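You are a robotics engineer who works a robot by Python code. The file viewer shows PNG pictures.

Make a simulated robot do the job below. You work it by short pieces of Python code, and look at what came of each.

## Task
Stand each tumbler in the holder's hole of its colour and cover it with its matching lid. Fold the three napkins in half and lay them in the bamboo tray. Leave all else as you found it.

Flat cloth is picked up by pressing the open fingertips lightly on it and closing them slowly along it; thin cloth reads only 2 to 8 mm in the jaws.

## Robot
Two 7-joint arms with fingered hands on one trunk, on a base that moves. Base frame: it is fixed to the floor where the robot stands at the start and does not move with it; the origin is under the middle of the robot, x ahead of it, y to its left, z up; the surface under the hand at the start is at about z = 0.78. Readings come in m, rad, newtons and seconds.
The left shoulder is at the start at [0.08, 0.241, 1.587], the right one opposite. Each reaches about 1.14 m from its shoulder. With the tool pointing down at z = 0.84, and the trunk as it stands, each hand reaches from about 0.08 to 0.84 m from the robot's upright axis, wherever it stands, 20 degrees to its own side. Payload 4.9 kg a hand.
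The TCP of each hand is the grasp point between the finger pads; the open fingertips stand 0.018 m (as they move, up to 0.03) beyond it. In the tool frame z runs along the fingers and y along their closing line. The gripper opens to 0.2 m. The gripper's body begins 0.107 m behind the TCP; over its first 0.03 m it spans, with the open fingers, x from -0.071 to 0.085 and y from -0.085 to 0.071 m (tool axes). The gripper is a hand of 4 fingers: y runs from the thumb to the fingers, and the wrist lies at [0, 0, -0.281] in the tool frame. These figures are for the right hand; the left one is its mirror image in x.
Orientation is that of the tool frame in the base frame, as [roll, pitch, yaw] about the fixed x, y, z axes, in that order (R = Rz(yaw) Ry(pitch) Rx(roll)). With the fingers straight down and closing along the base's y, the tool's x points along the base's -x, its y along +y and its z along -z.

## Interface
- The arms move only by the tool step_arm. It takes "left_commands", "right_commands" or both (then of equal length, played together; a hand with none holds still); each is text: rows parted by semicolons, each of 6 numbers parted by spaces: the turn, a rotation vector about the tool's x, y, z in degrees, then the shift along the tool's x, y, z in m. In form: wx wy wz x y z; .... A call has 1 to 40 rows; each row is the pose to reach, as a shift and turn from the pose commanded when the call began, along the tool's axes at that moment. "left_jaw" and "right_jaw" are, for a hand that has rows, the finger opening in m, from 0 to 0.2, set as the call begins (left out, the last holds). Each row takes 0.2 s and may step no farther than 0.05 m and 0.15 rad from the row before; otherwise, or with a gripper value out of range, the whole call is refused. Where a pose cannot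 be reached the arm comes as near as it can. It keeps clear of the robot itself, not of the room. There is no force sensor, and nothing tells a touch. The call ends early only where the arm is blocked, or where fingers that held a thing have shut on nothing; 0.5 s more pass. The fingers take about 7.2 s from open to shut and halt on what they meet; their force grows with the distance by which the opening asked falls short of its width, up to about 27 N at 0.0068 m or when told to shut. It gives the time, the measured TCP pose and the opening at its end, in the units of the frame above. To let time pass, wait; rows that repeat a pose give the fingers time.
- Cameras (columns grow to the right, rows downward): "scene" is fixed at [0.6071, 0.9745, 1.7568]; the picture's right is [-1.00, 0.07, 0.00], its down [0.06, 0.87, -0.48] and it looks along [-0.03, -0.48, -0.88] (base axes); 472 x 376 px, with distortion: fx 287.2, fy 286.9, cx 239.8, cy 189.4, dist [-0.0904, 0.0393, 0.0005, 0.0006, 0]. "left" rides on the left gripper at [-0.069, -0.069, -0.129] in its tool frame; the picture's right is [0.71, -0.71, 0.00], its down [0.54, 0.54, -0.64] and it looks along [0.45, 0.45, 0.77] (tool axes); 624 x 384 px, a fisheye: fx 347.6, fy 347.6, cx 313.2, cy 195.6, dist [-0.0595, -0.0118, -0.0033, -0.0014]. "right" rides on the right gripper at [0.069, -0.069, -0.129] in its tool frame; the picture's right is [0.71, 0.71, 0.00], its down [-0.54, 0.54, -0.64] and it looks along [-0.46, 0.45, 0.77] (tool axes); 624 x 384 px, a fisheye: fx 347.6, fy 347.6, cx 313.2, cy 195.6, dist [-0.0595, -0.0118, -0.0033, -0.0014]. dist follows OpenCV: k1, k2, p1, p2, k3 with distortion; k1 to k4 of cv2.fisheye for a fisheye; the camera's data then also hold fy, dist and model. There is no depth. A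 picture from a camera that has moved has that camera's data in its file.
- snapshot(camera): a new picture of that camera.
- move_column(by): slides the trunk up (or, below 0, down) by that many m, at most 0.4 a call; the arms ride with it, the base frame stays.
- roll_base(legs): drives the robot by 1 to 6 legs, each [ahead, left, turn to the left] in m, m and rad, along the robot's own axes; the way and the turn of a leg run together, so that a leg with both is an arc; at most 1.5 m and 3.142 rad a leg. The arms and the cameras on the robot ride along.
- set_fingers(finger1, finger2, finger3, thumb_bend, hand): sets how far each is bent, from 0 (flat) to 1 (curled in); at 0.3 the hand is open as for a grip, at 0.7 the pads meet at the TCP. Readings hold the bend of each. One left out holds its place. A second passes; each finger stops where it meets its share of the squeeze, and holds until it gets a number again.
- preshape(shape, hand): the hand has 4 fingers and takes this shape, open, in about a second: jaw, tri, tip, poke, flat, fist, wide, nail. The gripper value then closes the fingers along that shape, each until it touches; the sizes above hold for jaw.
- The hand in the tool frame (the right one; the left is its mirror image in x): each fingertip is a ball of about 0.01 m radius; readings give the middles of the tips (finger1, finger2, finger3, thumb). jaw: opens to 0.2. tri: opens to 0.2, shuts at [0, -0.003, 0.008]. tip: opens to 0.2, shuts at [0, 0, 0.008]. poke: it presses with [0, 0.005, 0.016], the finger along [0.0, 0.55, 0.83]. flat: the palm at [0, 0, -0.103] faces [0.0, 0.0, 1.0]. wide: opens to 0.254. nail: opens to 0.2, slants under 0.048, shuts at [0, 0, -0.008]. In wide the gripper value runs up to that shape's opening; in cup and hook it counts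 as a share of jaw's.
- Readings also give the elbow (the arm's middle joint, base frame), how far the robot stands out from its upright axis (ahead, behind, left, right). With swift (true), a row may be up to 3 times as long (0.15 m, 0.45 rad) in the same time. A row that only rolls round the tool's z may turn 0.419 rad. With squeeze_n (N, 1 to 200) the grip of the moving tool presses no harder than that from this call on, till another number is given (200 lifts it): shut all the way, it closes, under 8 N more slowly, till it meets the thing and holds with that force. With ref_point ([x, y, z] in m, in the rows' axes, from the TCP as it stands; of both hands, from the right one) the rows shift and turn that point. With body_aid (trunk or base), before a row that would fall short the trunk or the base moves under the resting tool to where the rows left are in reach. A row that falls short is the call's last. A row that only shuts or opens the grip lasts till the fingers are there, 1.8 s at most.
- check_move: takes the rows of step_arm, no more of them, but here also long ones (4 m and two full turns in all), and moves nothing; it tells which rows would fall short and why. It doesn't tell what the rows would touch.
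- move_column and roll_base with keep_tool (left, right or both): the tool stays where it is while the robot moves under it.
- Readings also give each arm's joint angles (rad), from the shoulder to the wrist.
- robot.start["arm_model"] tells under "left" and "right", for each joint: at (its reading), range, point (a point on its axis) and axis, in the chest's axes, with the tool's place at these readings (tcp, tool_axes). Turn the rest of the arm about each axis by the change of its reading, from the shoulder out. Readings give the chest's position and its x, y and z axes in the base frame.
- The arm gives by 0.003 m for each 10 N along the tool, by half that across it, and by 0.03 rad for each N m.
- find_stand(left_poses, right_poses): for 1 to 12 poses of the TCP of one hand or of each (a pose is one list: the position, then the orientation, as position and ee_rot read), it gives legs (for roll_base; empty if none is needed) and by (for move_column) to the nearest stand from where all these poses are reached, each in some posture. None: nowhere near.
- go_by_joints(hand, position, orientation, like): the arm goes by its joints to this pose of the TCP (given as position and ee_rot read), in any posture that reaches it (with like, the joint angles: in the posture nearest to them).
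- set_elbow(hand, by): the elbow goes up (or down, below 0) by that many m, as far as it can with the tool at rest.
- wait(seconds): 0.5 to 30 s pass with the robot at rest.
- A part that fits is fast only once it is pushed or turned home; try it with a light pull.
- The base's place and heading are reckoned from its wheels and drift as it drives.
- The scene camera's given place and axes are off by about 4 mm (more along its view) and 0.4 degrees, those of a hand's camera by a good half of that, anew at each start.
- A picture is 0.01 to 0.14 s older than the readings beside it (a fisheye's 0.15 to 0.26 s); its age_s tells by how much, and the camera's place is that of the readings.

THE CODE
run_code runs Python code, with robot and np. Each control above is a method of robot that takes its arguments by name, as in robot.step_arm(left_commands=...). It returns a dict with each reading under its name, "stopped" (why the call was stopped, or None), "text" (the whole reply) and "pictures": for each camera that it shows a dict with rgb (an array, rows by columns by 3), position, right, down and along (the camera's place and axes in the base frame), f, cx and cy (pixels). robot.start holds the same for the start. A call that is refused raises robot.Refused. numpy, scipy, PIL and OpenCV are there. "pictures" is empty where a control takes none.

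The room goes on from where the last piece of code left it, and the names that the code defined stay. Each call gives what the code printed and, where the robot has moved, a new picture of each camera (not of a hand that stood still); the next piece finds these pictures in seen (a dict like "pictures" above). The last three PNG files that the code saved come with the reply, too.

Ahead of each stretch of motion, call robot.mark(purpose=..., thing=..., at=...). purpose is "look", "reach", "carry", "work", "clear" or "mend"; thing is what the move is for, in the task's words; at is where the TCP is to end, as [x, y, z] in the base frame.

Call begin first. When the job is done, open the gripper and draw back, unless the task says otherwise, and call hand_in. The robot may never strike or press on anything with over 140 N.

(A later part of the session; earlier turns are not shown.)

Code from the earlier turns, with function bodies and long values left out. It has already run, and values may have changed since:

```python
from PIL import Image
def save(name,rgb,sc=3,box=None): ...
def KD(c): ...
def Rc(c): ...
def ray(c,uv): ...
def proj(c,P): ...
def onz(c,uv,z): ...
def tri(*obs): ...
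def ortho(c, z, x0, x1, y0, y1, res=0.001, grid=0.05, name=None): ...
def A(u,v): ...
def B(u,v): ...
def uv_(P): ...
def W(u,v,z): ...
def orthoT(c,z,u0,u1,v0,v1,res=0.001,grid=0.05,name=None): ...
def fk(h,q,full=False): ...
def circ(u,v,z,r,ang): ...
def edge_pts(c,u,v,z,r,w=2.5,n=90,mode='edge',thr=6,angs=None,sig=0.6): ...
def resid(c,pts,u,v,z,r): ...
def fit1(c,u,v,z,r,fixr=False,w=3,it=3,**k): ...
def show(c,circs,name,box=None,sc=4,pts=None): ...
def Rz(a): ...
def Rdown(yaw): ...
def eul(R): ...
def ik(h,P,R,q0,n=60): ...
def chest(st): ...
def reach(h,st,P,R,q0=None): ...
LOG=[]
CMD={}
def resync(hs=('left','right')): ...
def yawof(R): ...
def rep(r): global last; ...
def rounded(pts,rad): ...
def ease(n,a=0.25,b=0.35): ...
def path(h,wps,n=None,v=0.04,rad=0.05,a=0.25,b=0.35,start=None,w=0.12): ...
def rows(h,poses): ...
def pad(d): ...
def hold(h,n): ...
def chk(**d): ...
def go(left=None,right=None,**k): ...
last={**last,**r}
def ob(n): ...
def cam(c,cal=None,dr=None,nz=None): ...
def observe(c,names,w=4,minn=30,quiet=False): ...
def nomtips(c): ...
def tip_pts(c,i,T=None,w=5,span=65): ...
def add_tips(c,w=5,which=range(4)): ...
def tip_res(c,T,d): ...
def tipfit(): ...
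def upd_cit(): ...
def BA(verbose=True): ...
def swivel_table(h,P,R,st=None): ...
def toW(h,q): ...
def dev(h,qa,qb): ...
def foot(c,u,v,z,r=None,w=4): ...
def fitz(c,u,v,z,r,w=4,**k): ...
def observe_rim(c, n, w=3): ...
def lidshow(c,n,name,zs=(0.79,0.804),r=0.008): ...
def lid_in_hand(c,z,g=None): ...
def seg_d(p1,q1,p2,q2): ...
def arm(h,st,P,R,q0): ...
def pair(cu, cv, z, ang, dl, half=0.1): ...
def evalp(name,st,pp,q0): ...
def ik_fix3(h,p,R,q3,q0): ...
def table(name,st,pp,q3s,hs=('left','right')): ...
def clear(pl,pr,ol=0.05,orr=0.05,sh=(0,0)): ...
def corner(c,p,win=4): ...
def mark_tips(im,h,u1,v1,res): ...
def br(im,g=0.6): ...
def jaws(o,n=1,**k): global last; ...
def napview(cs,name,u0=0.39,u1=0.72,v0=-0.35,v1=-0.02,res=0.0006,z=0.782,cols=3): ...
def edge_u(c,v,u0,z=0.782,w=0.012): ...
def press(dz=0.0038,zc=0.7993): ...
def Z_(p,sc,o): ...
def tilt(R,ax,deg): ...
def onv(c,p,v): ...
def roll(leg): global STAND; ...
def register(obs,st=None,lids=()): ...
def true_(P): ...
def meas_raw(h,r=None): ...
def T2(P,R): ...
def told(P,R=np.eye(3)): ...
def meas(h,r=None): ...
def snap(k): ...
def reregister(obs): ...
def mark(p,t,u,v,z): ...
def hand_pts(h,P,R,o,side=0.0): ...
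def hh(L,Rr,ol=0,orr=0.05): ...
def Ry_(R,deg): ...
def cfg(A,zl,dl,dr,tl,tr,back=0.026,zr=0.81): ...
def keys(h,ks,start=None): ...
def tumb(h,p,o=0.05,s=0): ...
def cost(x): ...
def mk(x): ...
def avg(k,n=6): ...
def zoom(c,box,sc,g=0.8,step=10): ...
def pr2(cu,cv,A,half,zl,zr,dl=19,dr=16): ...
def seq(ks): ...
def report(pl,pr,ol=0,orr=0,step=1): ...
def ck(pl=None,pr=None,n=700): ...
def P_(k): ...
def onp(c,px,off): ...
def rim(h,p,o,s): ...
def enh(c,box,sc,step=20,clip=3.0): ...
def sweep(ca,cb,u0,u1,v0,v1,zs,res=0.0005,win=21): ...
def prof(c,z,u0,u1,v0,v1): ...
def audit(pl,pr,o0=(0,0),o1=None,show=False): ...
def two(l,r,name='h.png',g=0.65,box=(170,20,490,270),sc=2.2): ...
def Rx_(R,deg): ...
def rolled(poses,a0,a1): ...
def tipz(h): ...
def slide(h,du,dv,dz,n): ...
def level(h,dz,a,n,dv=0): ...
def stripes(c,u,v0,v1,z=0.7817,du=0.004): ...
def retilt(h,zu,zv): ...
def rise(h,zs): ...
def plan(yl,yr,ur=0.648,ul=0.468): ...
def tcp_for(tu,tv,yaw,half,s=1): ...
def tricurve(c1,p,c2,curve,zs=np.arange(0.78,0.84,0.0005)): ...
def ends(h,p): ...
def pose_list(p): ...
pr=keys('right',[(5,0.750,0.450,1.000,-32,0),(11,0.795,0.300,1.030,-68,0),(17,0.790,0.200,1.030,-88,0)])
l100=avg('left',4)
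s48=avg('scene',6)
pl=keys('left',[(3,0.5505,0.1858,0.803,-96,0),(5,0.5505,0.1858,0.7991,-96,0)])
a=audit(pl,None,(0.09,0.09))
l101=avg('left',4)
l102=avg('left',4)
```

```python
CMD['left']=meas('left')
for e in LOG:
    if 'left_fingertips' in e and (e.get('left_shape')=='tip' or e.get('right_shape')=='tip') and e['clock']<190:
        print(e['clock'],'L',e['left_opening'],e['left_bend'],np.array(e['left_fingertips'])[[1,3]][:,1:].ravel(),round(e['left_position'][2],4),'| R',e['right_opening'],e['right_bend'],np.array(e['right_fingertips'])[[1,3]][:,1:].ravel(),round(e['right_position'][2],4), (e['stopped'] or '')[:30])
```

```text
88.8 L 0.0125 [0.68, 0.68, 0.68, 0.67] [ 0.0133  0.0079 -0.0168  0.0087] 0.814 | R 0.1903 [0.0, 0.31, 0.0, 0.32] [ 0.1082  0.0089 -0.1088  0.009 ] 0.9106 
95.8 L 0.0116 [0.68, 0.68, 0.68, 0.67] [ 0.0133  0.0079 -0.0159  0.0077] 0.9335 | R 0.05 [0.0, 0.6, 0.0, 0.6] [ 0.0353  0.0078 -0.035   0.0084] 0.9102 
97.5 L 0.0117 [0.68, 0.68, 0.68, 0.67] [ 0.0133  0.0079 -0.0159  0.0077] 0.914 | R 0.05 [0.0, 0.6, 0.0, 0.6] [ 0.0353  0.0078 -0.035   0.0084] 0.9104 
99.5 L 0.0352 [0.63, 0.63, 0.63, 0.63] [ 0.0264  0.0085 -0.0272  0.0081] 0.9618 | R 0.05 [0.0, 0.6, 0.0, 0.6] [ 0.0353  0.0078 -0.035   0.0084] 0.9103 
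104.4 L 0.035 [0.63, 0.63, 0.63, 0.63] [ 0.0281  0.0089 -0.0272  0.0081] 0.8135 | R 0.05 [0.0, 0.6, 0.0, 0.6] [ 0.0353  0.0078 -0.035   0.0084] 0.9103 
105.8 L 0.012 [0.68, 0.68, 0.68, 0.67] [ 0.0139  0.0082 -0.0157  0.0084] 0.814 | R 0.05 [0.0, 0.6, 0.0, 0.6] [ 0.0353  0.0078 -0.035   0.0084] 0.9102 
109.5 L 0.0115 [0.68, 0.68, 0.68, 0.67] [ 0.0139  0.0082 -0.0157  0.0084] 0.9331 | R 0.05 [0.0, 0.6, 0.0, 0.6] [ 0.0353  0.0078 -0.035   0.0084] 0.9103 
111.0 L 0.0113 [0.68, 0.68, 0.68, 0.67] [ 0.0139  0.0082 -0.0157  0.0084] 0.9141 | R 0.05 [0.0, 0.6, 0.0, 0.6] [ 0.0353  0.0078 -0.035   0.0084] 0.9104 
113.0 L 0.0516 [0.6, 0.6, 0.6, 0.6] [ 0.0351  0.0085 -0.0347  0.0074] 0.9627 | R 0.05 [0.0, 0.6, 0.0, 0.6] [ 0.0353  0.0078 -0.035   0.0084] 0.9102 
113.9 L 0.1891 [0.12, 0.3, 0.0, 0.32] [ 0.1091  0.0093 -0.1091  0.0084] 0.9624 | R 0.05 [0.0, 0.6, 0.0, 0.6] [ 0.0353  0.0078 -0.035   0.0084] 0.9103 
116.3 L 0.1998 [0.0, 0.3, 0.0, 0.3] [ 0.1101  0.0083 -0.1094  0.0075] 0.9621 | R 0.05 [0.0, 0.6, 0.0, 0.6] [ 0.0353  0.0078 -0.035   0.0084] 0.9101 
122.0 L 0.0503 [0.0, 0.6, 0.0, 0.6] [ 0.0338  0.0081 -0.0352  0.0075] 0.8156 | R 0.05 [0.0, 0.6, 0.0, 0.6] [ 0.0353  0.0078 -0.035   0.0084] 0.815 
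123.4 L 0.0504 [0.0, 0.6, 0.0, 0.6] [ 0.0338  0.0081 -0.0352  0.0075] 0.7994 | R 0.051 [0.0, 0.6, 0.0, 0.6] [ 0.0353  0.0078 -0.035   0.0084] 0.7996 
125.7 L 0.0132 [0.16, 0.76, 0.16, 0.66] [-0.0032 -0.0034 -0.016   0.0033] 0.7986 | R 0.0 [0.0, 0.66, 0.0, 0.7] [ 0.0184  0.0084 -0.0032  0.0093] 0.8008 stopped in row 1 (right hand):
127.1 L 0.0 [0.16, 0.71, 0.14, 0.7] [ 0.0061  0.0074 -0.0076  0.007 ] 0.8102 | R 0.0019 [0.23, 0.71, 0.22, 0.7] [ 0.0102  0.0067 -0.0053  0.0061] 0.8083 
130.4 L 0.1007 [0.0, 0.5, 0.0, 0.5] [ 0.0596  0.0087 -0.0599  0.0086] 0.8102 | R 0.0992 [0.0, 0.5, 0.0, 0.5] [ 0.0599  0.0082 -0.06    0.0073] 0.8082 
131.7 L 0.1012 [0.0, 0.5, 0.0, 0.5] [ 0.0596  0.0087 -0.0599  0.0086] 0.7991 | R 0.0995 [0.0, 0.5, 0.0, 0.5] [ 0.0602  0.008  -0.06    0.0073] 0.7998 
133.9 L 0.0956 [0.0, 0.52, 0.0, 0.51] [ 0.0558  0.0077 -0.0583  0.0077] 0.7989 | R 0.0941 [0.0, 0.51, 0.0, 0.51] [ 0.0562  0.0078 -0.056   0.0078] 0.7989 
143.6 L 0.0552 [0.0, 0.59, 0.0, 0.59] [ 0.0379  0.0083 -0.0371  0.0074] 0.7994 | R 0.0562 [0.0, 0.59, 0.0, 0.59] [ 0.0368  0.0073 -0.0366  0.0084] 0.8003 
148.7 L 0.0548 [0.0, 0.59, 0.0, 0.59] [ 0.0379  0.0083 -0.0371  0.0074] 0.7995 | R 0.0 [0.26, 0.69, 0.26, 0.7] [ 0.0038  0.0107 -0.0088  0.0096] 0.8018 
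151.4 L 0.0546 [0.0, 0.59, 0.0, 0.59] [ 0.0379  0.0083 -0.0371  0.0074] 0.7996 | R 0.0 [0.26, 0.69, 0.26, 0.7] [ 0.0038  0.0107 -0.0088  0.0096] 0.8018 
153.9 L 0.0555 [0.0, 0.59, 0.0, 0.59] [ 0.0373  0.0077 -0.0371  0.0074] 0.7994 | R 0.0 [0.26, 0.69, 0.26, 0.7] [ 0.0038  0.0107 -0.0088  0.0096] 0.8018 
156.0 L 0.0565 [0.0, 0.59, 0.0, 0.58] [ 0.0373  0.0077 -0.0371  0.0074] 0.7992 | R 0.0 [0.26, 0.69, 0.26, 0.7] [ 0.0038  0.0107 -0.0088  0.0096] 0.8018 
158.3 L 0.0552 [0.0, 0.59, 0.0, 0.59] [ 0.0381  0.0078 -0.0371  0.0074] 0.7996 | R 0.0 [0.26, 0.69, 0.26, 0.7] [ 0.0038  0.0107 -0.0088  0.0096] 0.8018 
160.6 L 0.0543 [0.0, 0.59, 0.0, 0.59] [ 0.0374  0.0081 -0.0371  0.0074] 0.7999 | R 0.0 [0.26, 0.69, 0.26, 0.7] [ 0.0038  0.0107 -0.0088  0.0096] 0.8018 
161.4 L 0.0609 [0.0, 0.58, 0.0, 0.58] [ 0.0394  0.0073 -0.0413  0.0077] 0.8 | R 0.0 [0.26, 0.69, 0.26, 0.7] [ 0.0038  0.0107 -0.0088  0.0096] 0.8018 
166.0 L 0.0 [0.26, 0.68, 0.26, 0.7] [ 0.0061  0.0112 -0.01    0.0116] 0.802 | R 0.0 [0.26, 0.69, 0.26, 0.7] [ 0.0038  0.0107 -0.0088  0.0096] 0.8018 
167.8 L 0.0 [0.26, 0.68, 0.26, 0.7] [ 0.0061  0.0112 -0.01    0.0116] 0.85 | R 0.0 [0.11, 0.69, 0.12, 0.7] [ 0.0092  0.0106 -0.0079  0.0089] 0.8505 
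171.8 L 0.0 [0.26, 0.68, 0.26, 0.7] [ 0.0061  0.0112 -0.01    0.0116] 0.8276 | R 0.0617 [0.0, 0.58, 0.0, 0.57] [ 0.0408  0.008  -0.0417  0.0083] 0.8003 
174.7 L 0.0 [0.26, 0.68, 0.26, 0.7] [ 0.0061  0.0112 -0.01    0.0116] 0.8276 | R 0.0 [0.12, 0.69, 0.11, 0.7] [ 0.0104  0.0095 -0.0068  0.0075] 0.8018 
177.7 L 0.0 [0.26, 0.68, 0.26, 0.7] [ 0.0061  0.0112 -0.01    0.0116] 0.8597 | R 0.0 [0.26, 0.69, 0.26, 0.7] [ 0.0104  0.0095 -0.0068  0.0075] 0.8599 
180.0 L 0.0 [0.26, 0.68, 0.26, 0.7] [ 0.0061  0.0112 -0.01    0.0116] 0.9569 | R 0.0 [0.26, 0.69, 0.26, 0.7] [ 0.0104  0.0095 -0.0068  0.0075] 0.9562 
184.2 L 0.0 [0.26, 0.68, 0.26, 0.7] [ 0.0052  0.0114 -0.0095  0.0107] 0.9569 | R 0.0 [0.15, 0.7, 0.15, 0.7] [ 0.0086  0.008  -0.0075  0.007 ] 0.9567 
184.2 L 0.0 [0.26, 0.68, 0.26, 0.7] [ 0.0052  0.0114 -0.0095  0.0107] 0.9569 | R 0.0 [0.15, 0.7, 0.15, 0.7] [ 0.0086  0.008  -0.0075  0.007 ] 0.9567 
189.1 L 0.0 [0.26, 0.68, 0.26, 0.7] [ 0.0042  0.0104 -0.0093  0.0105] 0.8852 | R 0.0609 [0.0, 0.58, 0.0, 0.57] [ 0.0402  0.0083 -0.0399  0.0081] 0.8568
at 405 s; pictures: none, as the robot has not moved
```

```python
P0=W(0.5505,0.1858,0.7988); R0=Rdown(-96)
r=go(left=[(P0+W(0,0,0.001),R0)]*4,left_jaw=0.090,squeeze_n=6)
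r=go(left=[(P0,R0)])
r=go(left=hold('left',7),left_jaw=0,squeeze_n=6)
print(last['left_fingertips'],last['left_bend']); la=snap('left'); o1=last['left_opening']
n=int(max(0,round((o1-0.032)/0.013/0.2-6)))
if o1>0.045:
    r=go(left=hold('left',max(1,n)))
    print(last['left_fingertips'],last['left_bend'])
r=go(left=hold('left',1),left_jaw=min(0.028,last['left_opening']))
print(last['left_fingertips'],last['left_bend'])
l103=avg('left',4)
napview([la,l103],'c.png',0.40,0.70,0.05,0.26,0.0004,0.782,2)
Image.fromarray(enh(l103,(160,20,480,270),4)).save('a.png')
```

```text
t 406.4 stopped: None | base [0.071, 0.0987, 1.276] chest z 1.4807
  left [0.5504 0.1857 0.7998] err [-0.1 -0.1  0. ] yaw -96.1 z-ax [ 0. -0. -1.] open 0.0912 elbow [0.28 0.45 1.24] q [-0.421, 1.018, -1.799, 1.29, 1.068, -1.23, 0.747]
  right [0.7897 0.2005 1.0303] err [-0.3  0.5  0.3] yaw -87.8 z-ax [-0.004 -0.    -1.   ] open 0.0895 elbow [ 0.72 -0.21  1.42] q [1.607, 1.457, -1.895, 2.077, 1.306, -1.347, 1.491]
t 406.9 stopped: None | base [0.071, 0.0987, 1.276] chest z 1.4808
  left [0.5507 0.1854 0.7994] err [ 0.2 -0.4  0.6] yaw -96.1 z-ax [ 0. -0. -1.] open 0.0908 elbow [0.28 0.45 1.24] q [-0.422, 1.018, -1.799, 1.29, 1.068, -1.23, 0.747]
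  right [0.7897 0.2005 1.0303] err [-0.3  0.5  0.3] yaw -87.8 z-ax [-0.004 -0.    -1.   ] open 0.0895 elbow [ 0.72 -0.21  1.42] q [1.607, 1.457, -1.895, 2.077, 1.306, -1.347, 1.491]
t 410.8 stopped: None | base [0.071, 0.0987, 1.276] chest z 1.4807
  left [0.5505 0.1854 0.7989] err [-0.  -0.4  0.1] yaw -96.1 z-ax [ 0. -0. -1.] open 0.0399 elbow [0.28 0.45 1.24] q [-0.422, 1.018, -1.799, 1.288, 1.068, -1.23, 0.747]
  right [0.7897 0.2005 1.0303] err [-0.3  0.5  0.3] yaw -87.8 z-ax [-0.004 -0.    -1.   ] open 0.0895 elbow [ 0.72 -0.21  1.42] q [1.607, 1.457, -1.895, 2.077, 1.306, -1.347, 1.491]
[[-0.1152, 0.0003, 0.0062], [-0.0003, 0.0212, 0.0052], [0.1155, 0.0, 0.0052], [0.0002, -0.0228, 0.0053]] [0.27, 0.66, 0.26, 0.62]
t 411.5 stopped: None | base [0.071, 0.0987, 1.276] chest z 1.4807
  left [0.5505 0.1854 0.7989] err [-0.  -0.4  0.1] yaw -96.1 z-ax [ 0. -0. -1.] open 0.0355 elbow [0.28 0.45 1.24] q [-0.422, 1.018, -1.799, 1.288, 1.068, -1.23, 0.747]
  right [0.7897 0.2005 1.0303] err [-0.3  0.5  0.3] yaw -87.8 z-ax [-0.004 -0.    -1.   ] open 0.0895 elbow [ 0.72 -0.21  1.42] q [1.607, 1.457, -1.895, 2.077, 1.306, -1.347, 1.491]
[[-0.1152, 0.0003, 0.0062], [0.0, 0.0202, 0.0047], [0.1155, 0.0, 0.0052], [0.0003, -0.0231, 0.0052]] [0.27, 0.67, 0.26, 0.63]
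at 411 s; pictures: scene, left, c.png, a.png
```

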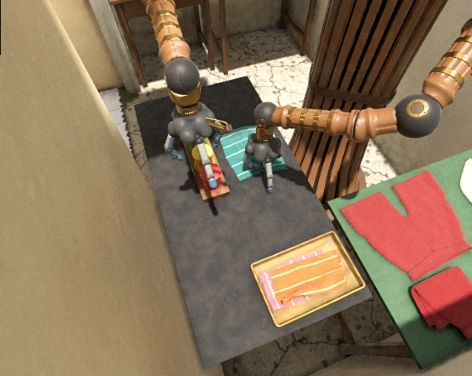

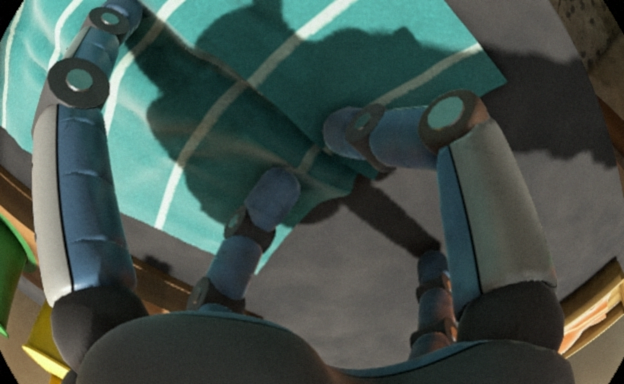

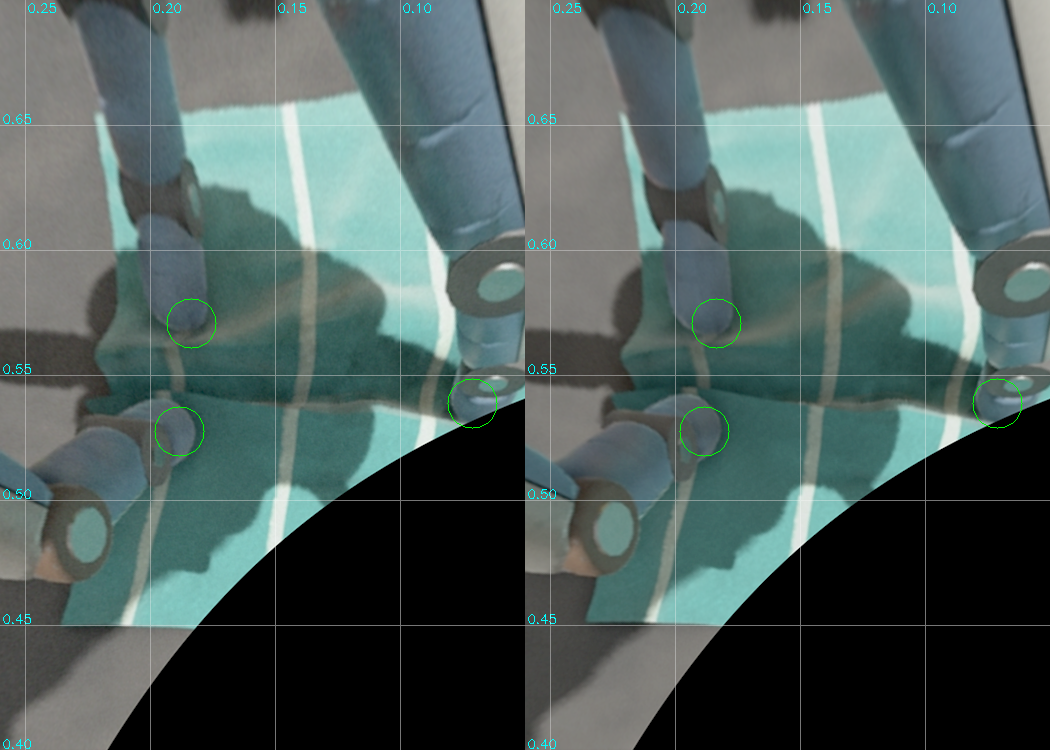

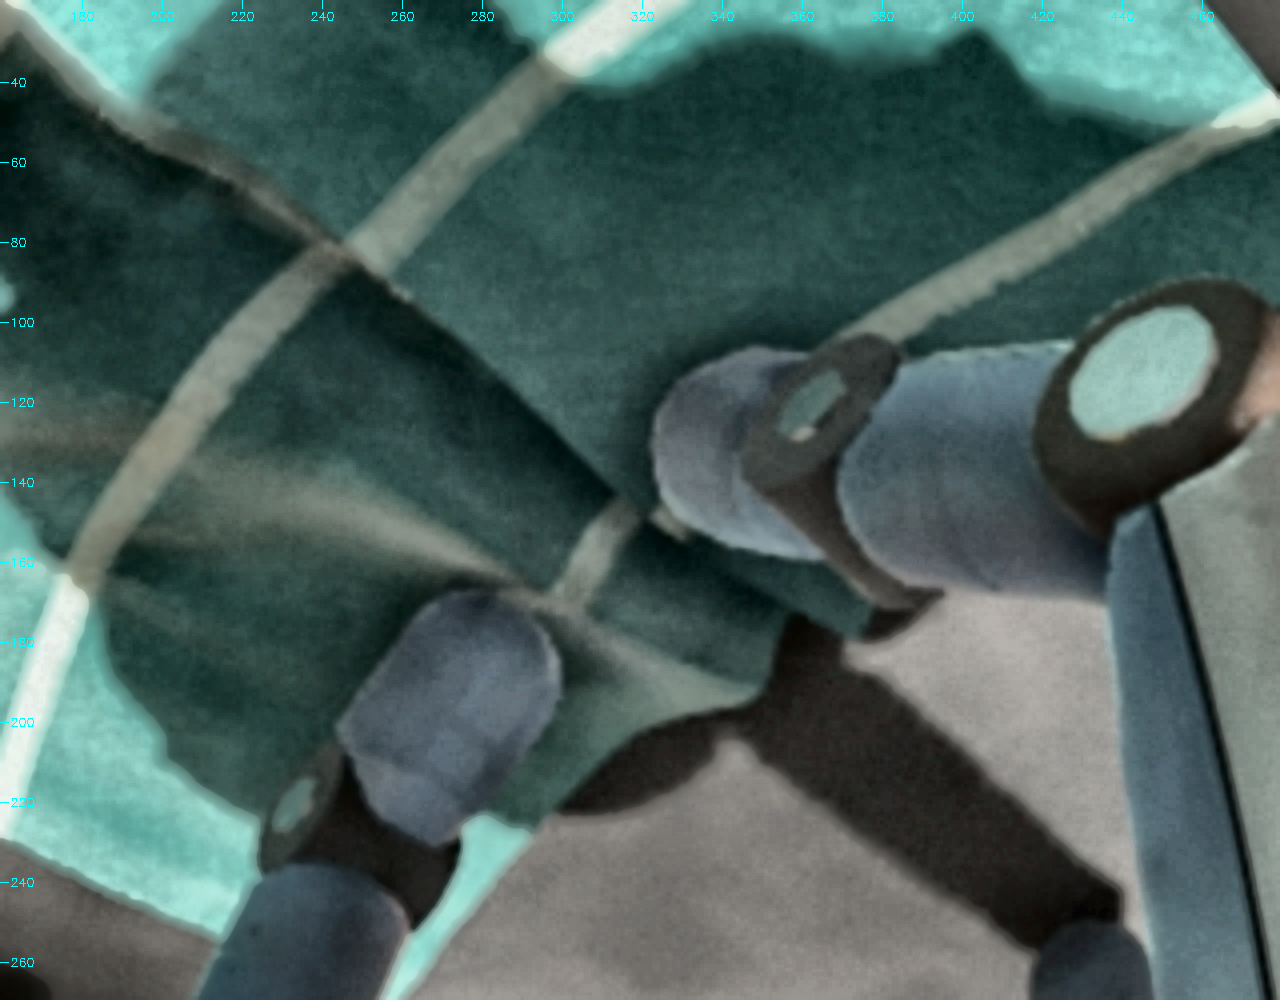

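```python
P0=W(0.5515,0.1858,0.7988)
r=go(left=[(P0+W(0,0,0.004),R0)]*2)
r=go(left=[(P0+W(0,0,0.004),R0)]*2,left_jaw=0.052,squeeze_n=6)
r=go(left=[(P0+W(0,0,0.001),R0),(P0,R0)])
lb=snap('left')
r=go(left=hold('left',4),left_jaw=0,squeeze_n=6)
print(last['left_fingertips'],last['left_bend'])
l104=avg('left',4)
napview([lb,l104],'c.png',0.40,0.70,0.05,0.26,0.0004,0.782,2)
Image.fromarray(np.hstack([enh(lb,(200,60,420,250),3),enh(l104,(200,60,420,250),3)])).save('a.png')
```

```text
t 412.4 stopped: None | base [0.071, 0.0987, 1.276] chest z 1.4807
  left [0.551  0.1856 0.8029] err [-0.5 -0.2  0.1] yaw -96.1 z-ax [ 0. -0. -1.] open 0.0277 elbow [0.28 0.45 1.24] q [-0.419, 1.021, -1.796, 1.297, 1.068, -1.237, 0.749]
  right [0.7897 0.2004 1.0303] err [-0.3  0.4  0.3] yaw -87.8 z-ax [-0.004 -0.    -1.   ] open 0.0895 elbow [ 0.72 -0.21  1.42] q [1.607, 1.457, -1.895, 2.077, 1.306, -1.347, 1.491]
t 413.5 stopped: None | base [0.071, 0.0987, 1.276] chest z 1.4807
  left [0.551  0.1857 0.8029] err [-0.5 -0.1  0.1] yaw -96.1 z-ax [ 0. -0. -1.] open 0.0503 elbow [0.28 0.45 1.24] q [-0.419, 1.021, -1.796, 1.295, 1.068, -1.237, 0.749]
  right [0.7897 0.2005 1.0303] err [-0.3  0.5  0.3] yaw -87.8 z-ax [-0.004 -0.    -1.   ] open 0.0895 elbow [ 0.72 -0.21  1.42] q [1.607, 1.457, -1.895, 2.077, 1.306, -1.347, 1.491]
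t 414.2 stopped: None | base [0.071, 0.0987, 1.276] chest z 1.4808
  left [0.5514 0.186  0.7997] err [-0.1  0.2  0.9] yaw -96.1 z-ax [ 0. -0. -1.] open 0.0505 elbow [0.28 0.45 1.24] q [-0.422, 1.016, -1.796, 1.286, 1.068, -1.232, 0.744]
  right [0.7896 0.2005 1.0304] err [-0.4  0.5  0.4] yaw -87.8 z-ax [-0.004 -0.    -1.   ] open 0.0895 elbow [ 0.72 -0.21  1.42] q [1.607, 1.457, -1.895, 2.077, 1.306, -1.347, 1.491]
t 417.0 stopped: None | base [0.071, 0.0987, 1.276] chest z 1.4807
  left [0.5514 0.1857 0.799 ] err [-0.1 -0.1  0.2] yaw -96.1 z-ax [ 0. -0. -1.] open 0.018 elbow [0.28 0.45 1.24] q [-0.422, 1.016, -1.796, 1.285, 1.066, -1.232, 0.744]
  right [0.7897 0.2005 1.0303] err [-0.3  0.5  0.3] yaw -87.8 z-ax [-0.004 -0.    -1.   ] open 0.0895 elbow [ 0.72 -0.21  1.42] q [1.607, 1.457, -1.895, 2.077, 1.306, -1.347, 1.491]
[[-0.1234, 0.0002, 0.0026], [0.0009, 0.0039, 0.0043], [0.123, 0.0, 0.0028], [-0.0003, -0.0212, 0.0068]] [0.21, 0.73, 0.21, 0.64]
at 417 s; pictures: scene, left, c.png, a.png
```

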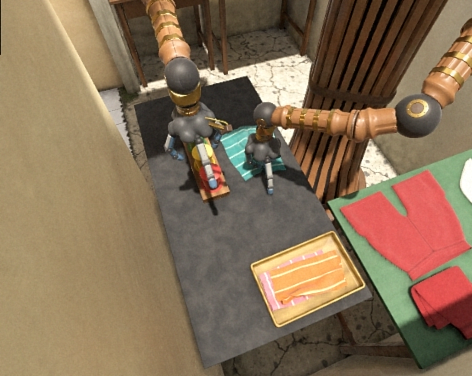

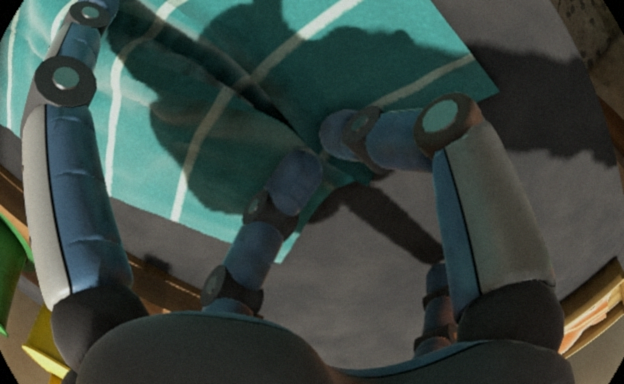

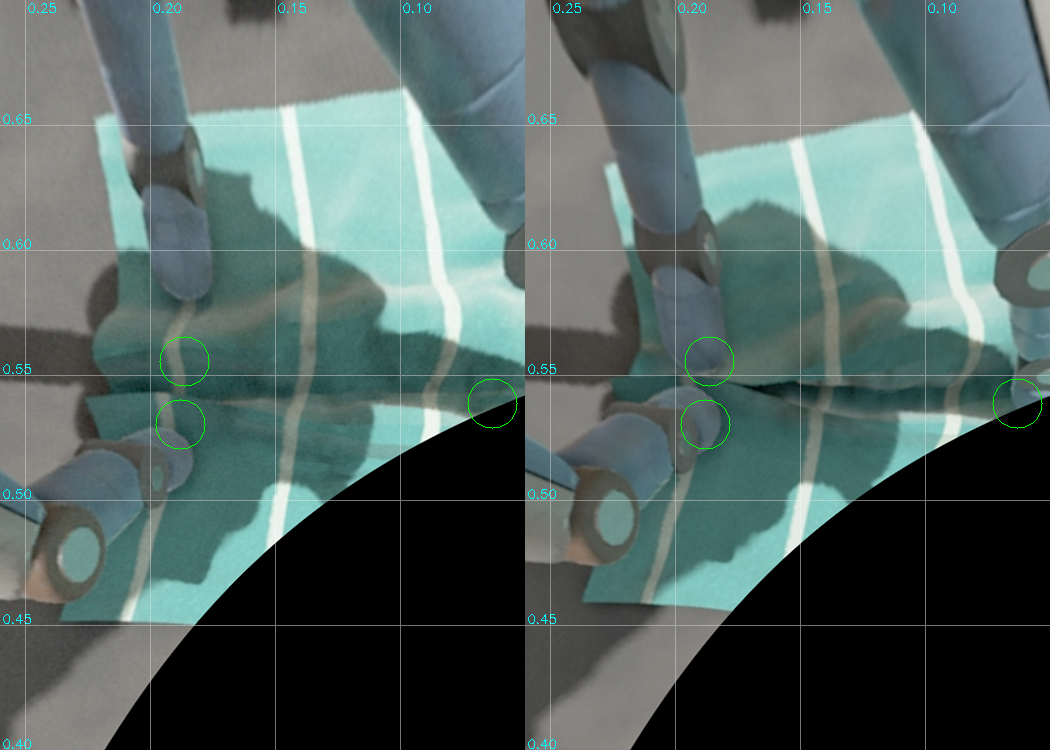

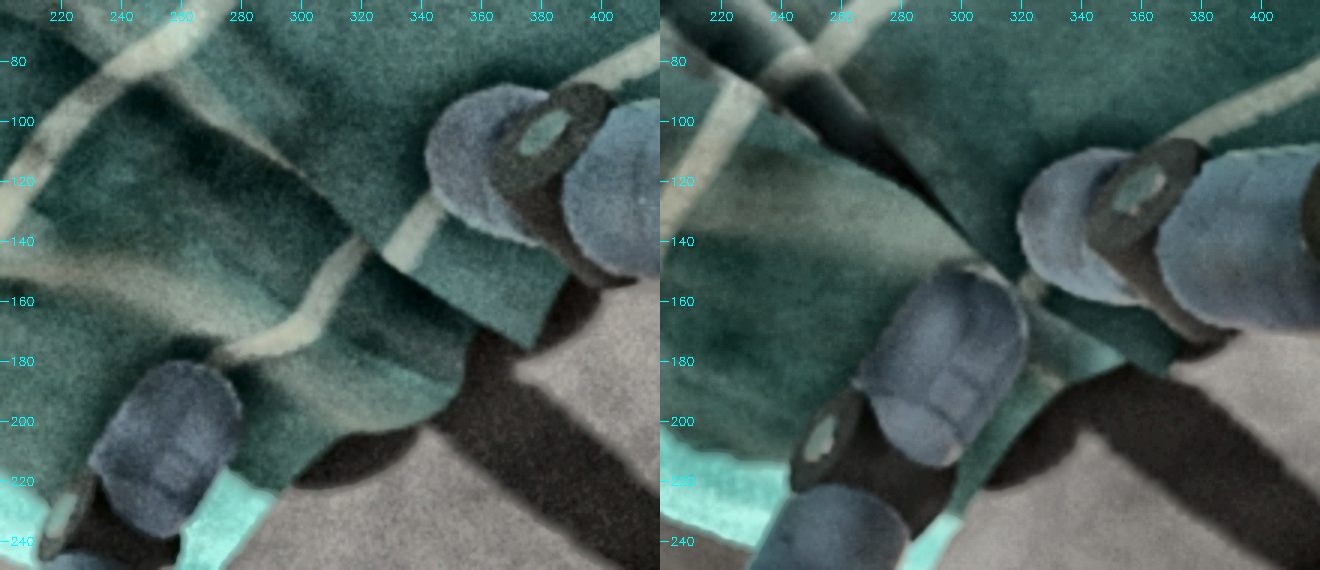

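```python
mark('mend','teal napkin: unroll the flat pleats',0.535,0.1875,0.7984)
pl=keys('left',[(1,0.5505,0.1859,0.7984,-96,0),(8,0.5345,0.1876,0.7984,-96,0)])
r=go(left=pl,left_jaw=0.064,squeeze_n=6)
print(last['left_fingertips'],last['left_bend'])
l105=avg('left',4)
napview([l104,l105],'c.png',0.40,0.70,0.05,0.26,0.0004,0.782,2)
Image.fromarray(enh(l105,(160,20,480,270),4)).save('a.png')
```

```text
t 419.1 stopped: None | base [0.071, 0.0987, 1.276] chest z 1.4808
  left [0.5348 0.1875 0.7993] err [ 0.3 -0.1  0.9] yaw -96.1 z-ax [ 0. -0. -1.] open 0.0636 elbow [0.27 0.46 1.23] q [-0.384, 1.007, -1.815, 1.346, 1.042, -1.244, 0.773]
  right [0.7897 0.2004 1.0303] err [-0.3  0.4  0.3] yaw -87.8 z-ax [-0.004 -0.    -1.   ] open 0.0895 elbow [ 0.72 -0.21  1.42] q [1.607, 1.457, -1.895, 2.077, 1.306, -1.347, 1.491]
[[-0.1422, -0.0001, -0.0114], [0.0006, 0.041, 0.0077], [0.1454, 0.0005, -0.013], [0.0005, -0.041, 0.0081]] [0.0, 0.57, 0.0, 0.57]
at 419 s; pictures: scene, left, c.png, a.png
```

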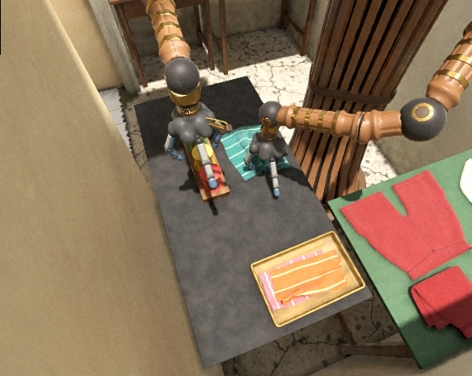

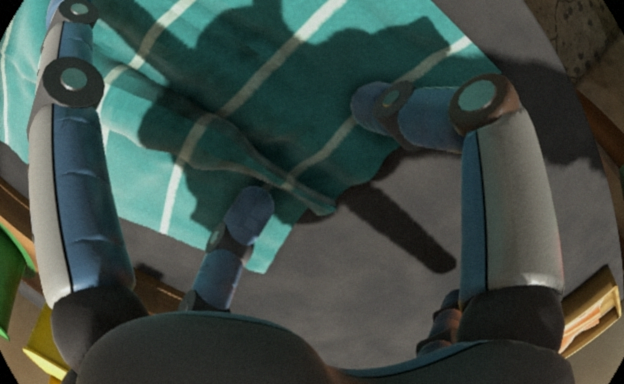

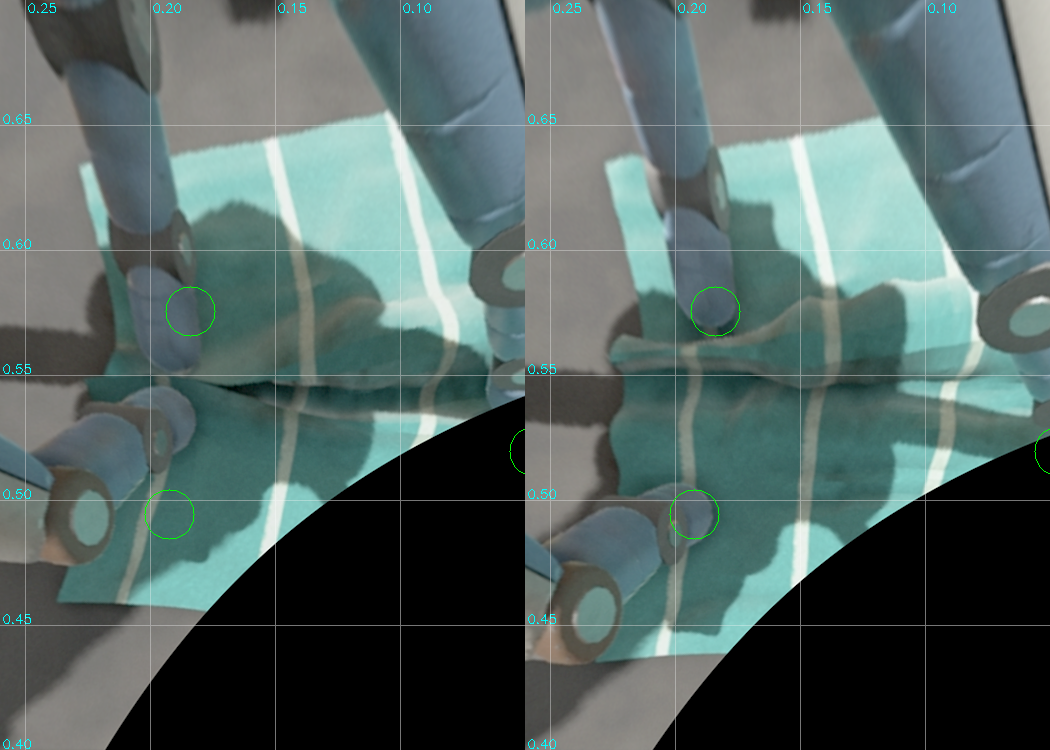

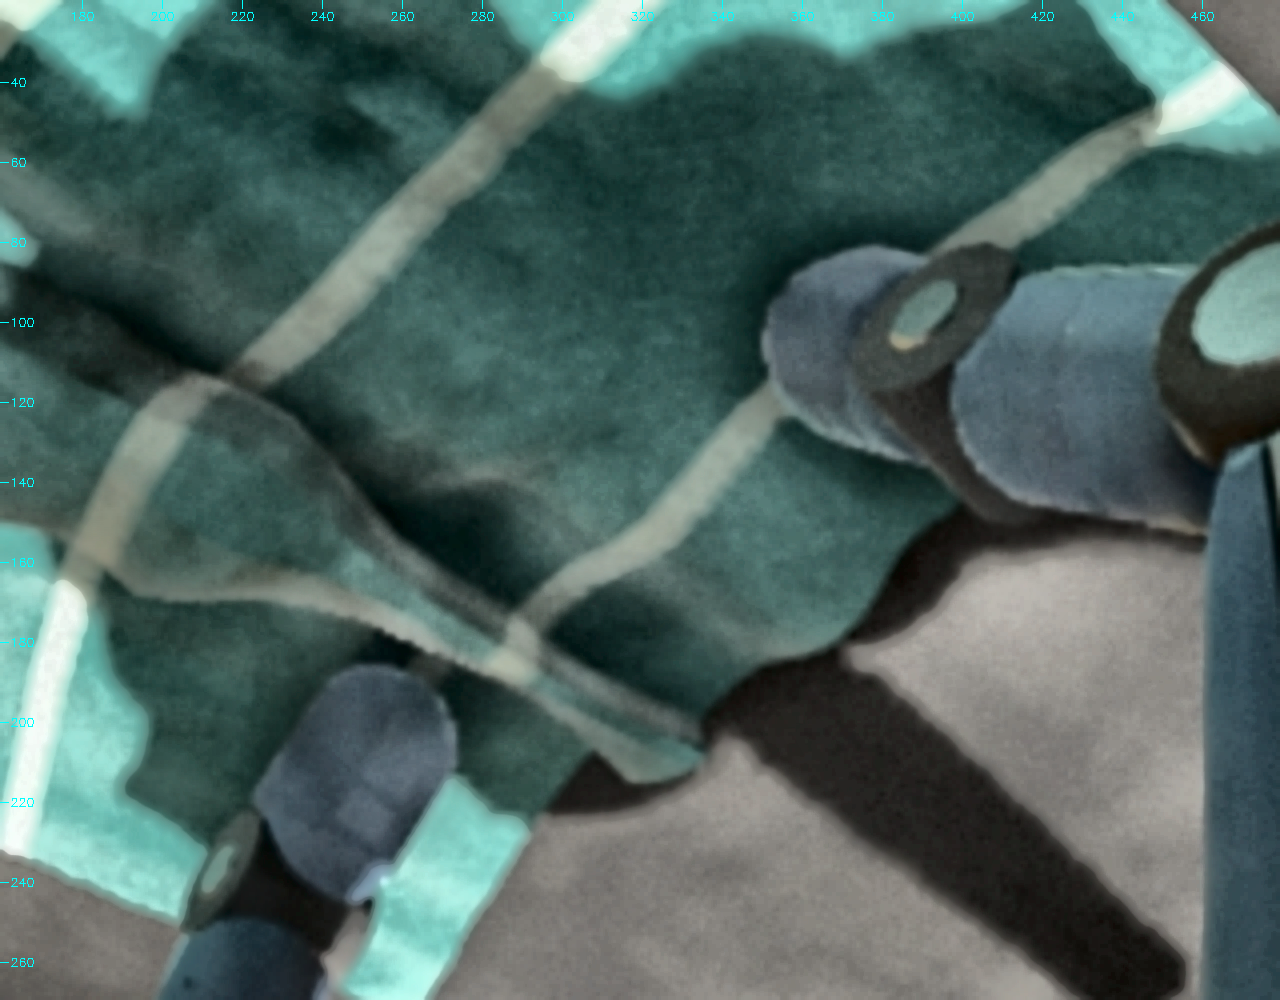

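```python
mark('work','teal napkin: gather and pinch its midline',0.556,0.185,0.7988)
d=W(np.sin(np.radians(96)),np.cos(np.radians(96)),0)
P,R=CMD['left']; P=P+W(0,0,0.0003)
pl=[(P+d*0.0014*(i+1),R) for i in range(10)]
r=go(left=pl,left_jaw=0,squeeze_n=6)
print(last['left_fingertips'],last['left_bend'])
l106=snap('left')
if last['left_bend'][0]<0.1 and last['left_opening']>0.02:
    r=go(left=hold('left',1),left_jaw=round(last['left_opening']-0.004,4)); print(last['left_fingertips'],last['left_bend'])
l107=avg('left',4)
napview([l106,l107],'c.png',0.40,0.70,0.05,0.26,0.0004,0.782,2)
Image.fromarray(enh(l107,(160,20,480,270),4)).save('a.png')
```

```text
t 421.6 stopped: None | base [0.071, 0.0987, 1.276] chest z 1.4808
  left [0.549  0.1861 0.8   ] err [ 0.6 -0.   1.3] yaw -96.1 z-ax [ 0.002 -0.    -1.   ] open 0.0285 elbow [0.27 0.45 1.24] q [-0.412, 1.009, -1.792, 1.299, 1.054, -1.239, 0.747]
  right [0.7899 0.2003 1.0302] err [-0.1  0.3  0.2] yaw -87.8 z-ax [-0.004 -0.    -1.   ] open 0.0895 elbow [ 0.72 -0.21  1.42] q [1.607, 1.457, -1.895, 2.077, 1.306, -1.347, 1.491]
[[-0.1435, 0.0, -0.0107], [0.0003, 0.0114, 0.009], [0.1454, 0.0005, -0.013], [0.0003, -0.037, 0.0081]] [0.0, 0.69, 0.0, 0.59]
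t 422.5 stopped: None | base [0.0709, 0.0987, 1.276] chest z 1.4807
  left [0.5475 0.1863 0.7996] err [-0.9  0.2  0.9] yaw -96.1 z-ax [-0.004  0.    -1.   ] open 0.0338 elbow [0.27 0.45 1.24] q [-0.415, 1.009, -1.791, 1.297, 1.058, -1.243, 0.744]
  right [0.7893 0.2007 1.0305] err [-0.7  0.7  0.5] yaw -87.8 z-ax [-0.004 -0.    -1.   ] open 0.0895 elbow [ 0.72 -0.21  1.42] q [1.607, 1.456, -1.895, 2.077, 1.306, -1.347, 1.491]
[[-0.1435, 0.0, -0.0107], [0.0, 0.0287, 0.0069], [0.1454, 0.0005, -0.013], [-0.0001, -0.0218, 0.0076]] [0.0, 0.63, 0.0, 0.65]
at 423 s; pictures: scene, left, c.png, a.png
```

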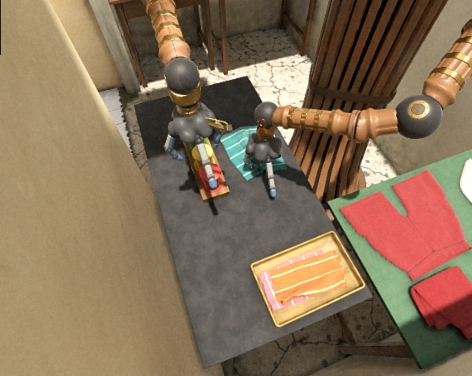

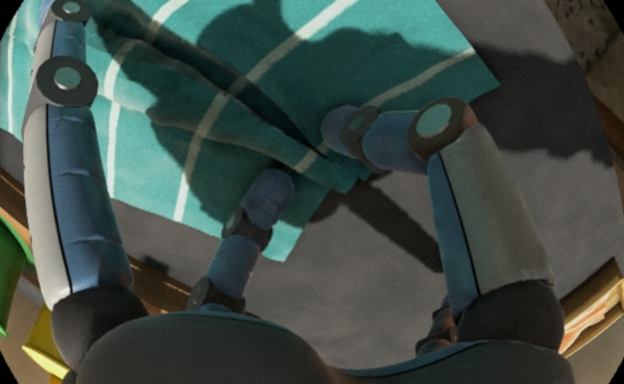

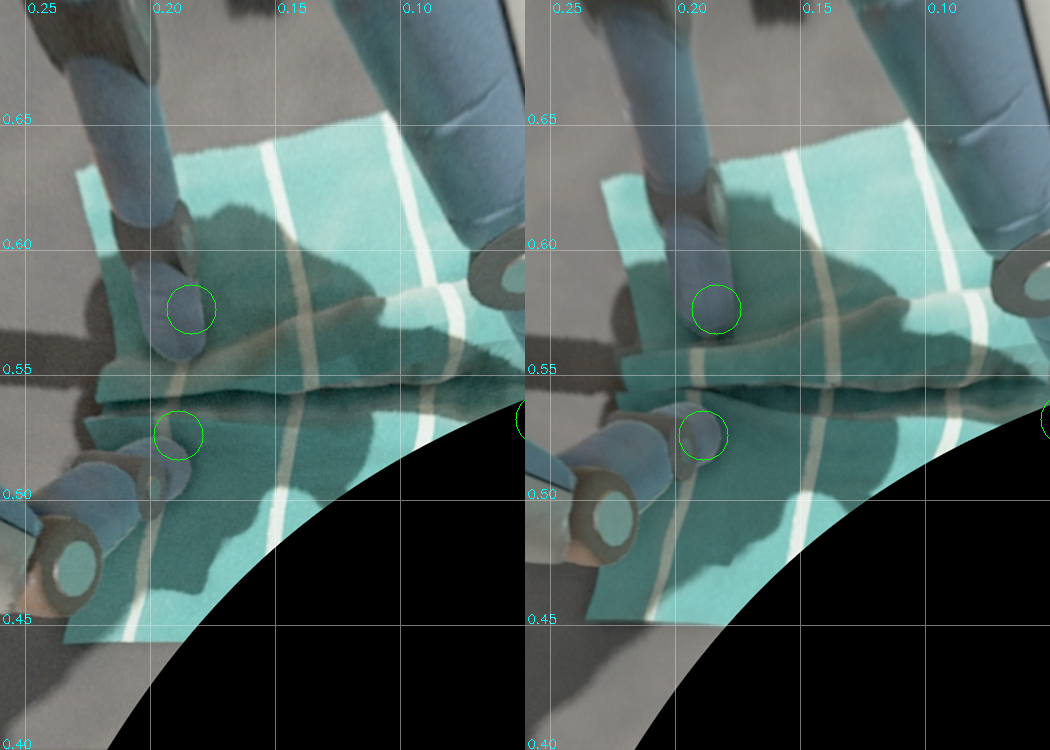

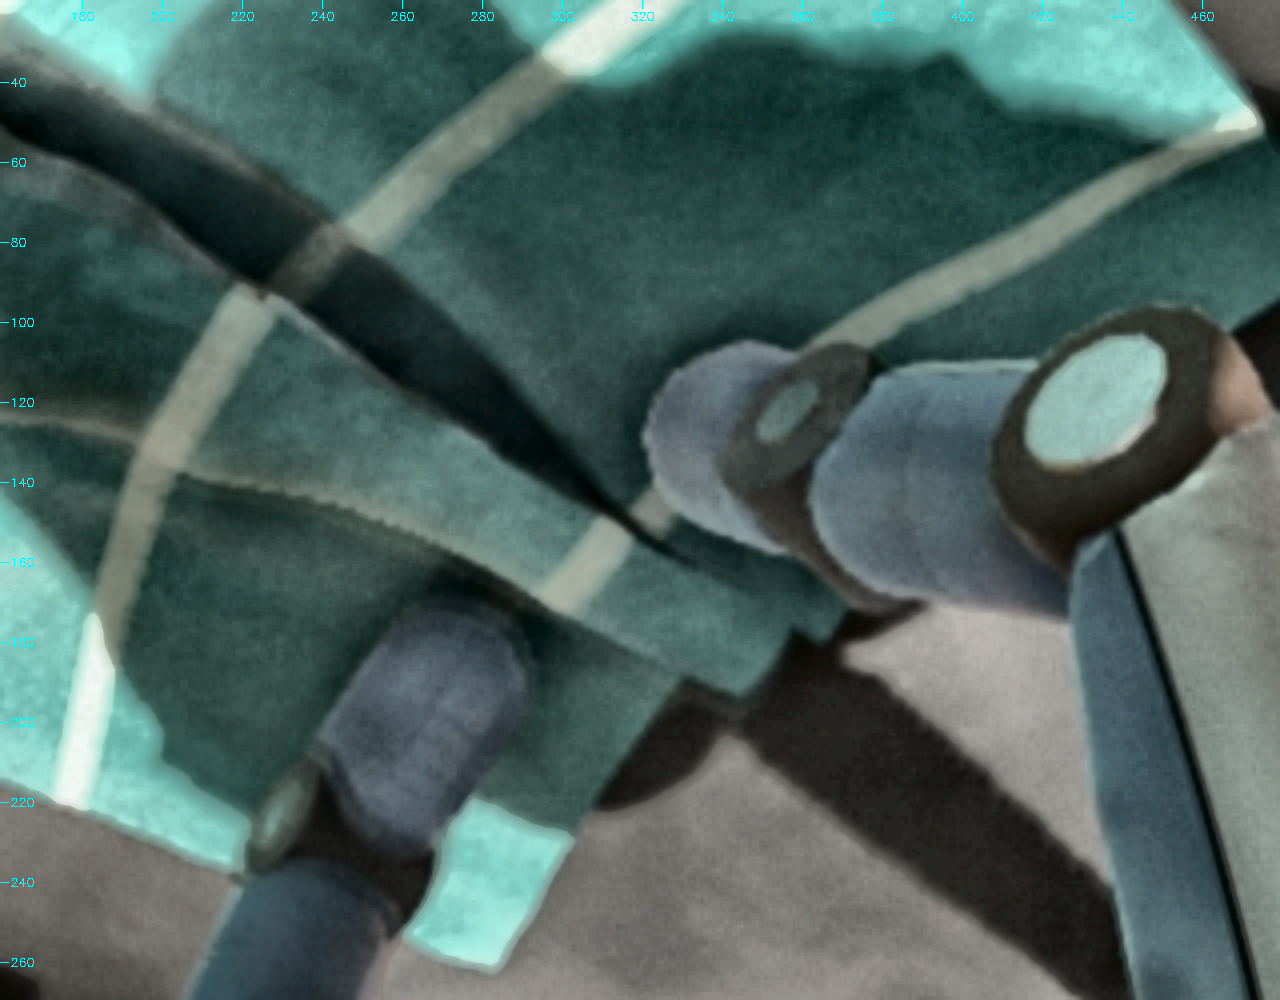

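```python
P,R=CMD['left']; P=P+W(0,0,-0.0003)
pl=[(P+d*0.034*s,R) for s in (0,0.06,0.18,0.33,0.5,0.67,0.82,0.94,1)]
a=audit(pl,None,(0.03,0.09)); assert a.min()>0.01
r=go(left=pl)
print(last['left_fingertips'],last['left_bend'])
l108=avg('left',4)
napview([l107,l108],'c.png',0.40,0.70,0.05,0.26,0.0004,0.782,2)
Image.fromarray(enh(l108,(160,20,480,270),4)).save('a.png')
```

```text
min hands 0.051(9) rimL 0.199(1) rimR 0.295(1) tumblers 0.059(9) | spacing 0.312..0.335
t 425.0 stopped: None | base [0.071, 0.0987, 1.276] chest z 1.4806
  left [0.5814 0.1824 0.7992] err [-0.9 -0.1  0.8] yaw -96.1 z-ax [-0.006  0.001 -1.   ] open 0.0252 elbow [0.29 0.42 1.24] q [-0.499, 1.025, -1.747, 1.159, 1.112, -1.22, 0.674]
  right [0.7895 0.2004 1.0305] err [-0.5  0.4  0.5] yaw -87.8 z-ax [-0.002 -0.    -1.   ] open 0.0895 elbow [ 0.72 -0.21  1.42] q [1.607, 1.457, -1.895, 2.077, 1.306, -1.347, 1.491]
[[-0.1464, 0.0002, -0.0127], [-0.0004, 0.0222, 0.0083], [0.1432, -0.0002, -0.0097], [-0.0001, -0.0218, 0.0076]] [0.0, 0.65, 0.0, 0.65]
at 425 s; pictures: scene, left, c.png, a.png
```

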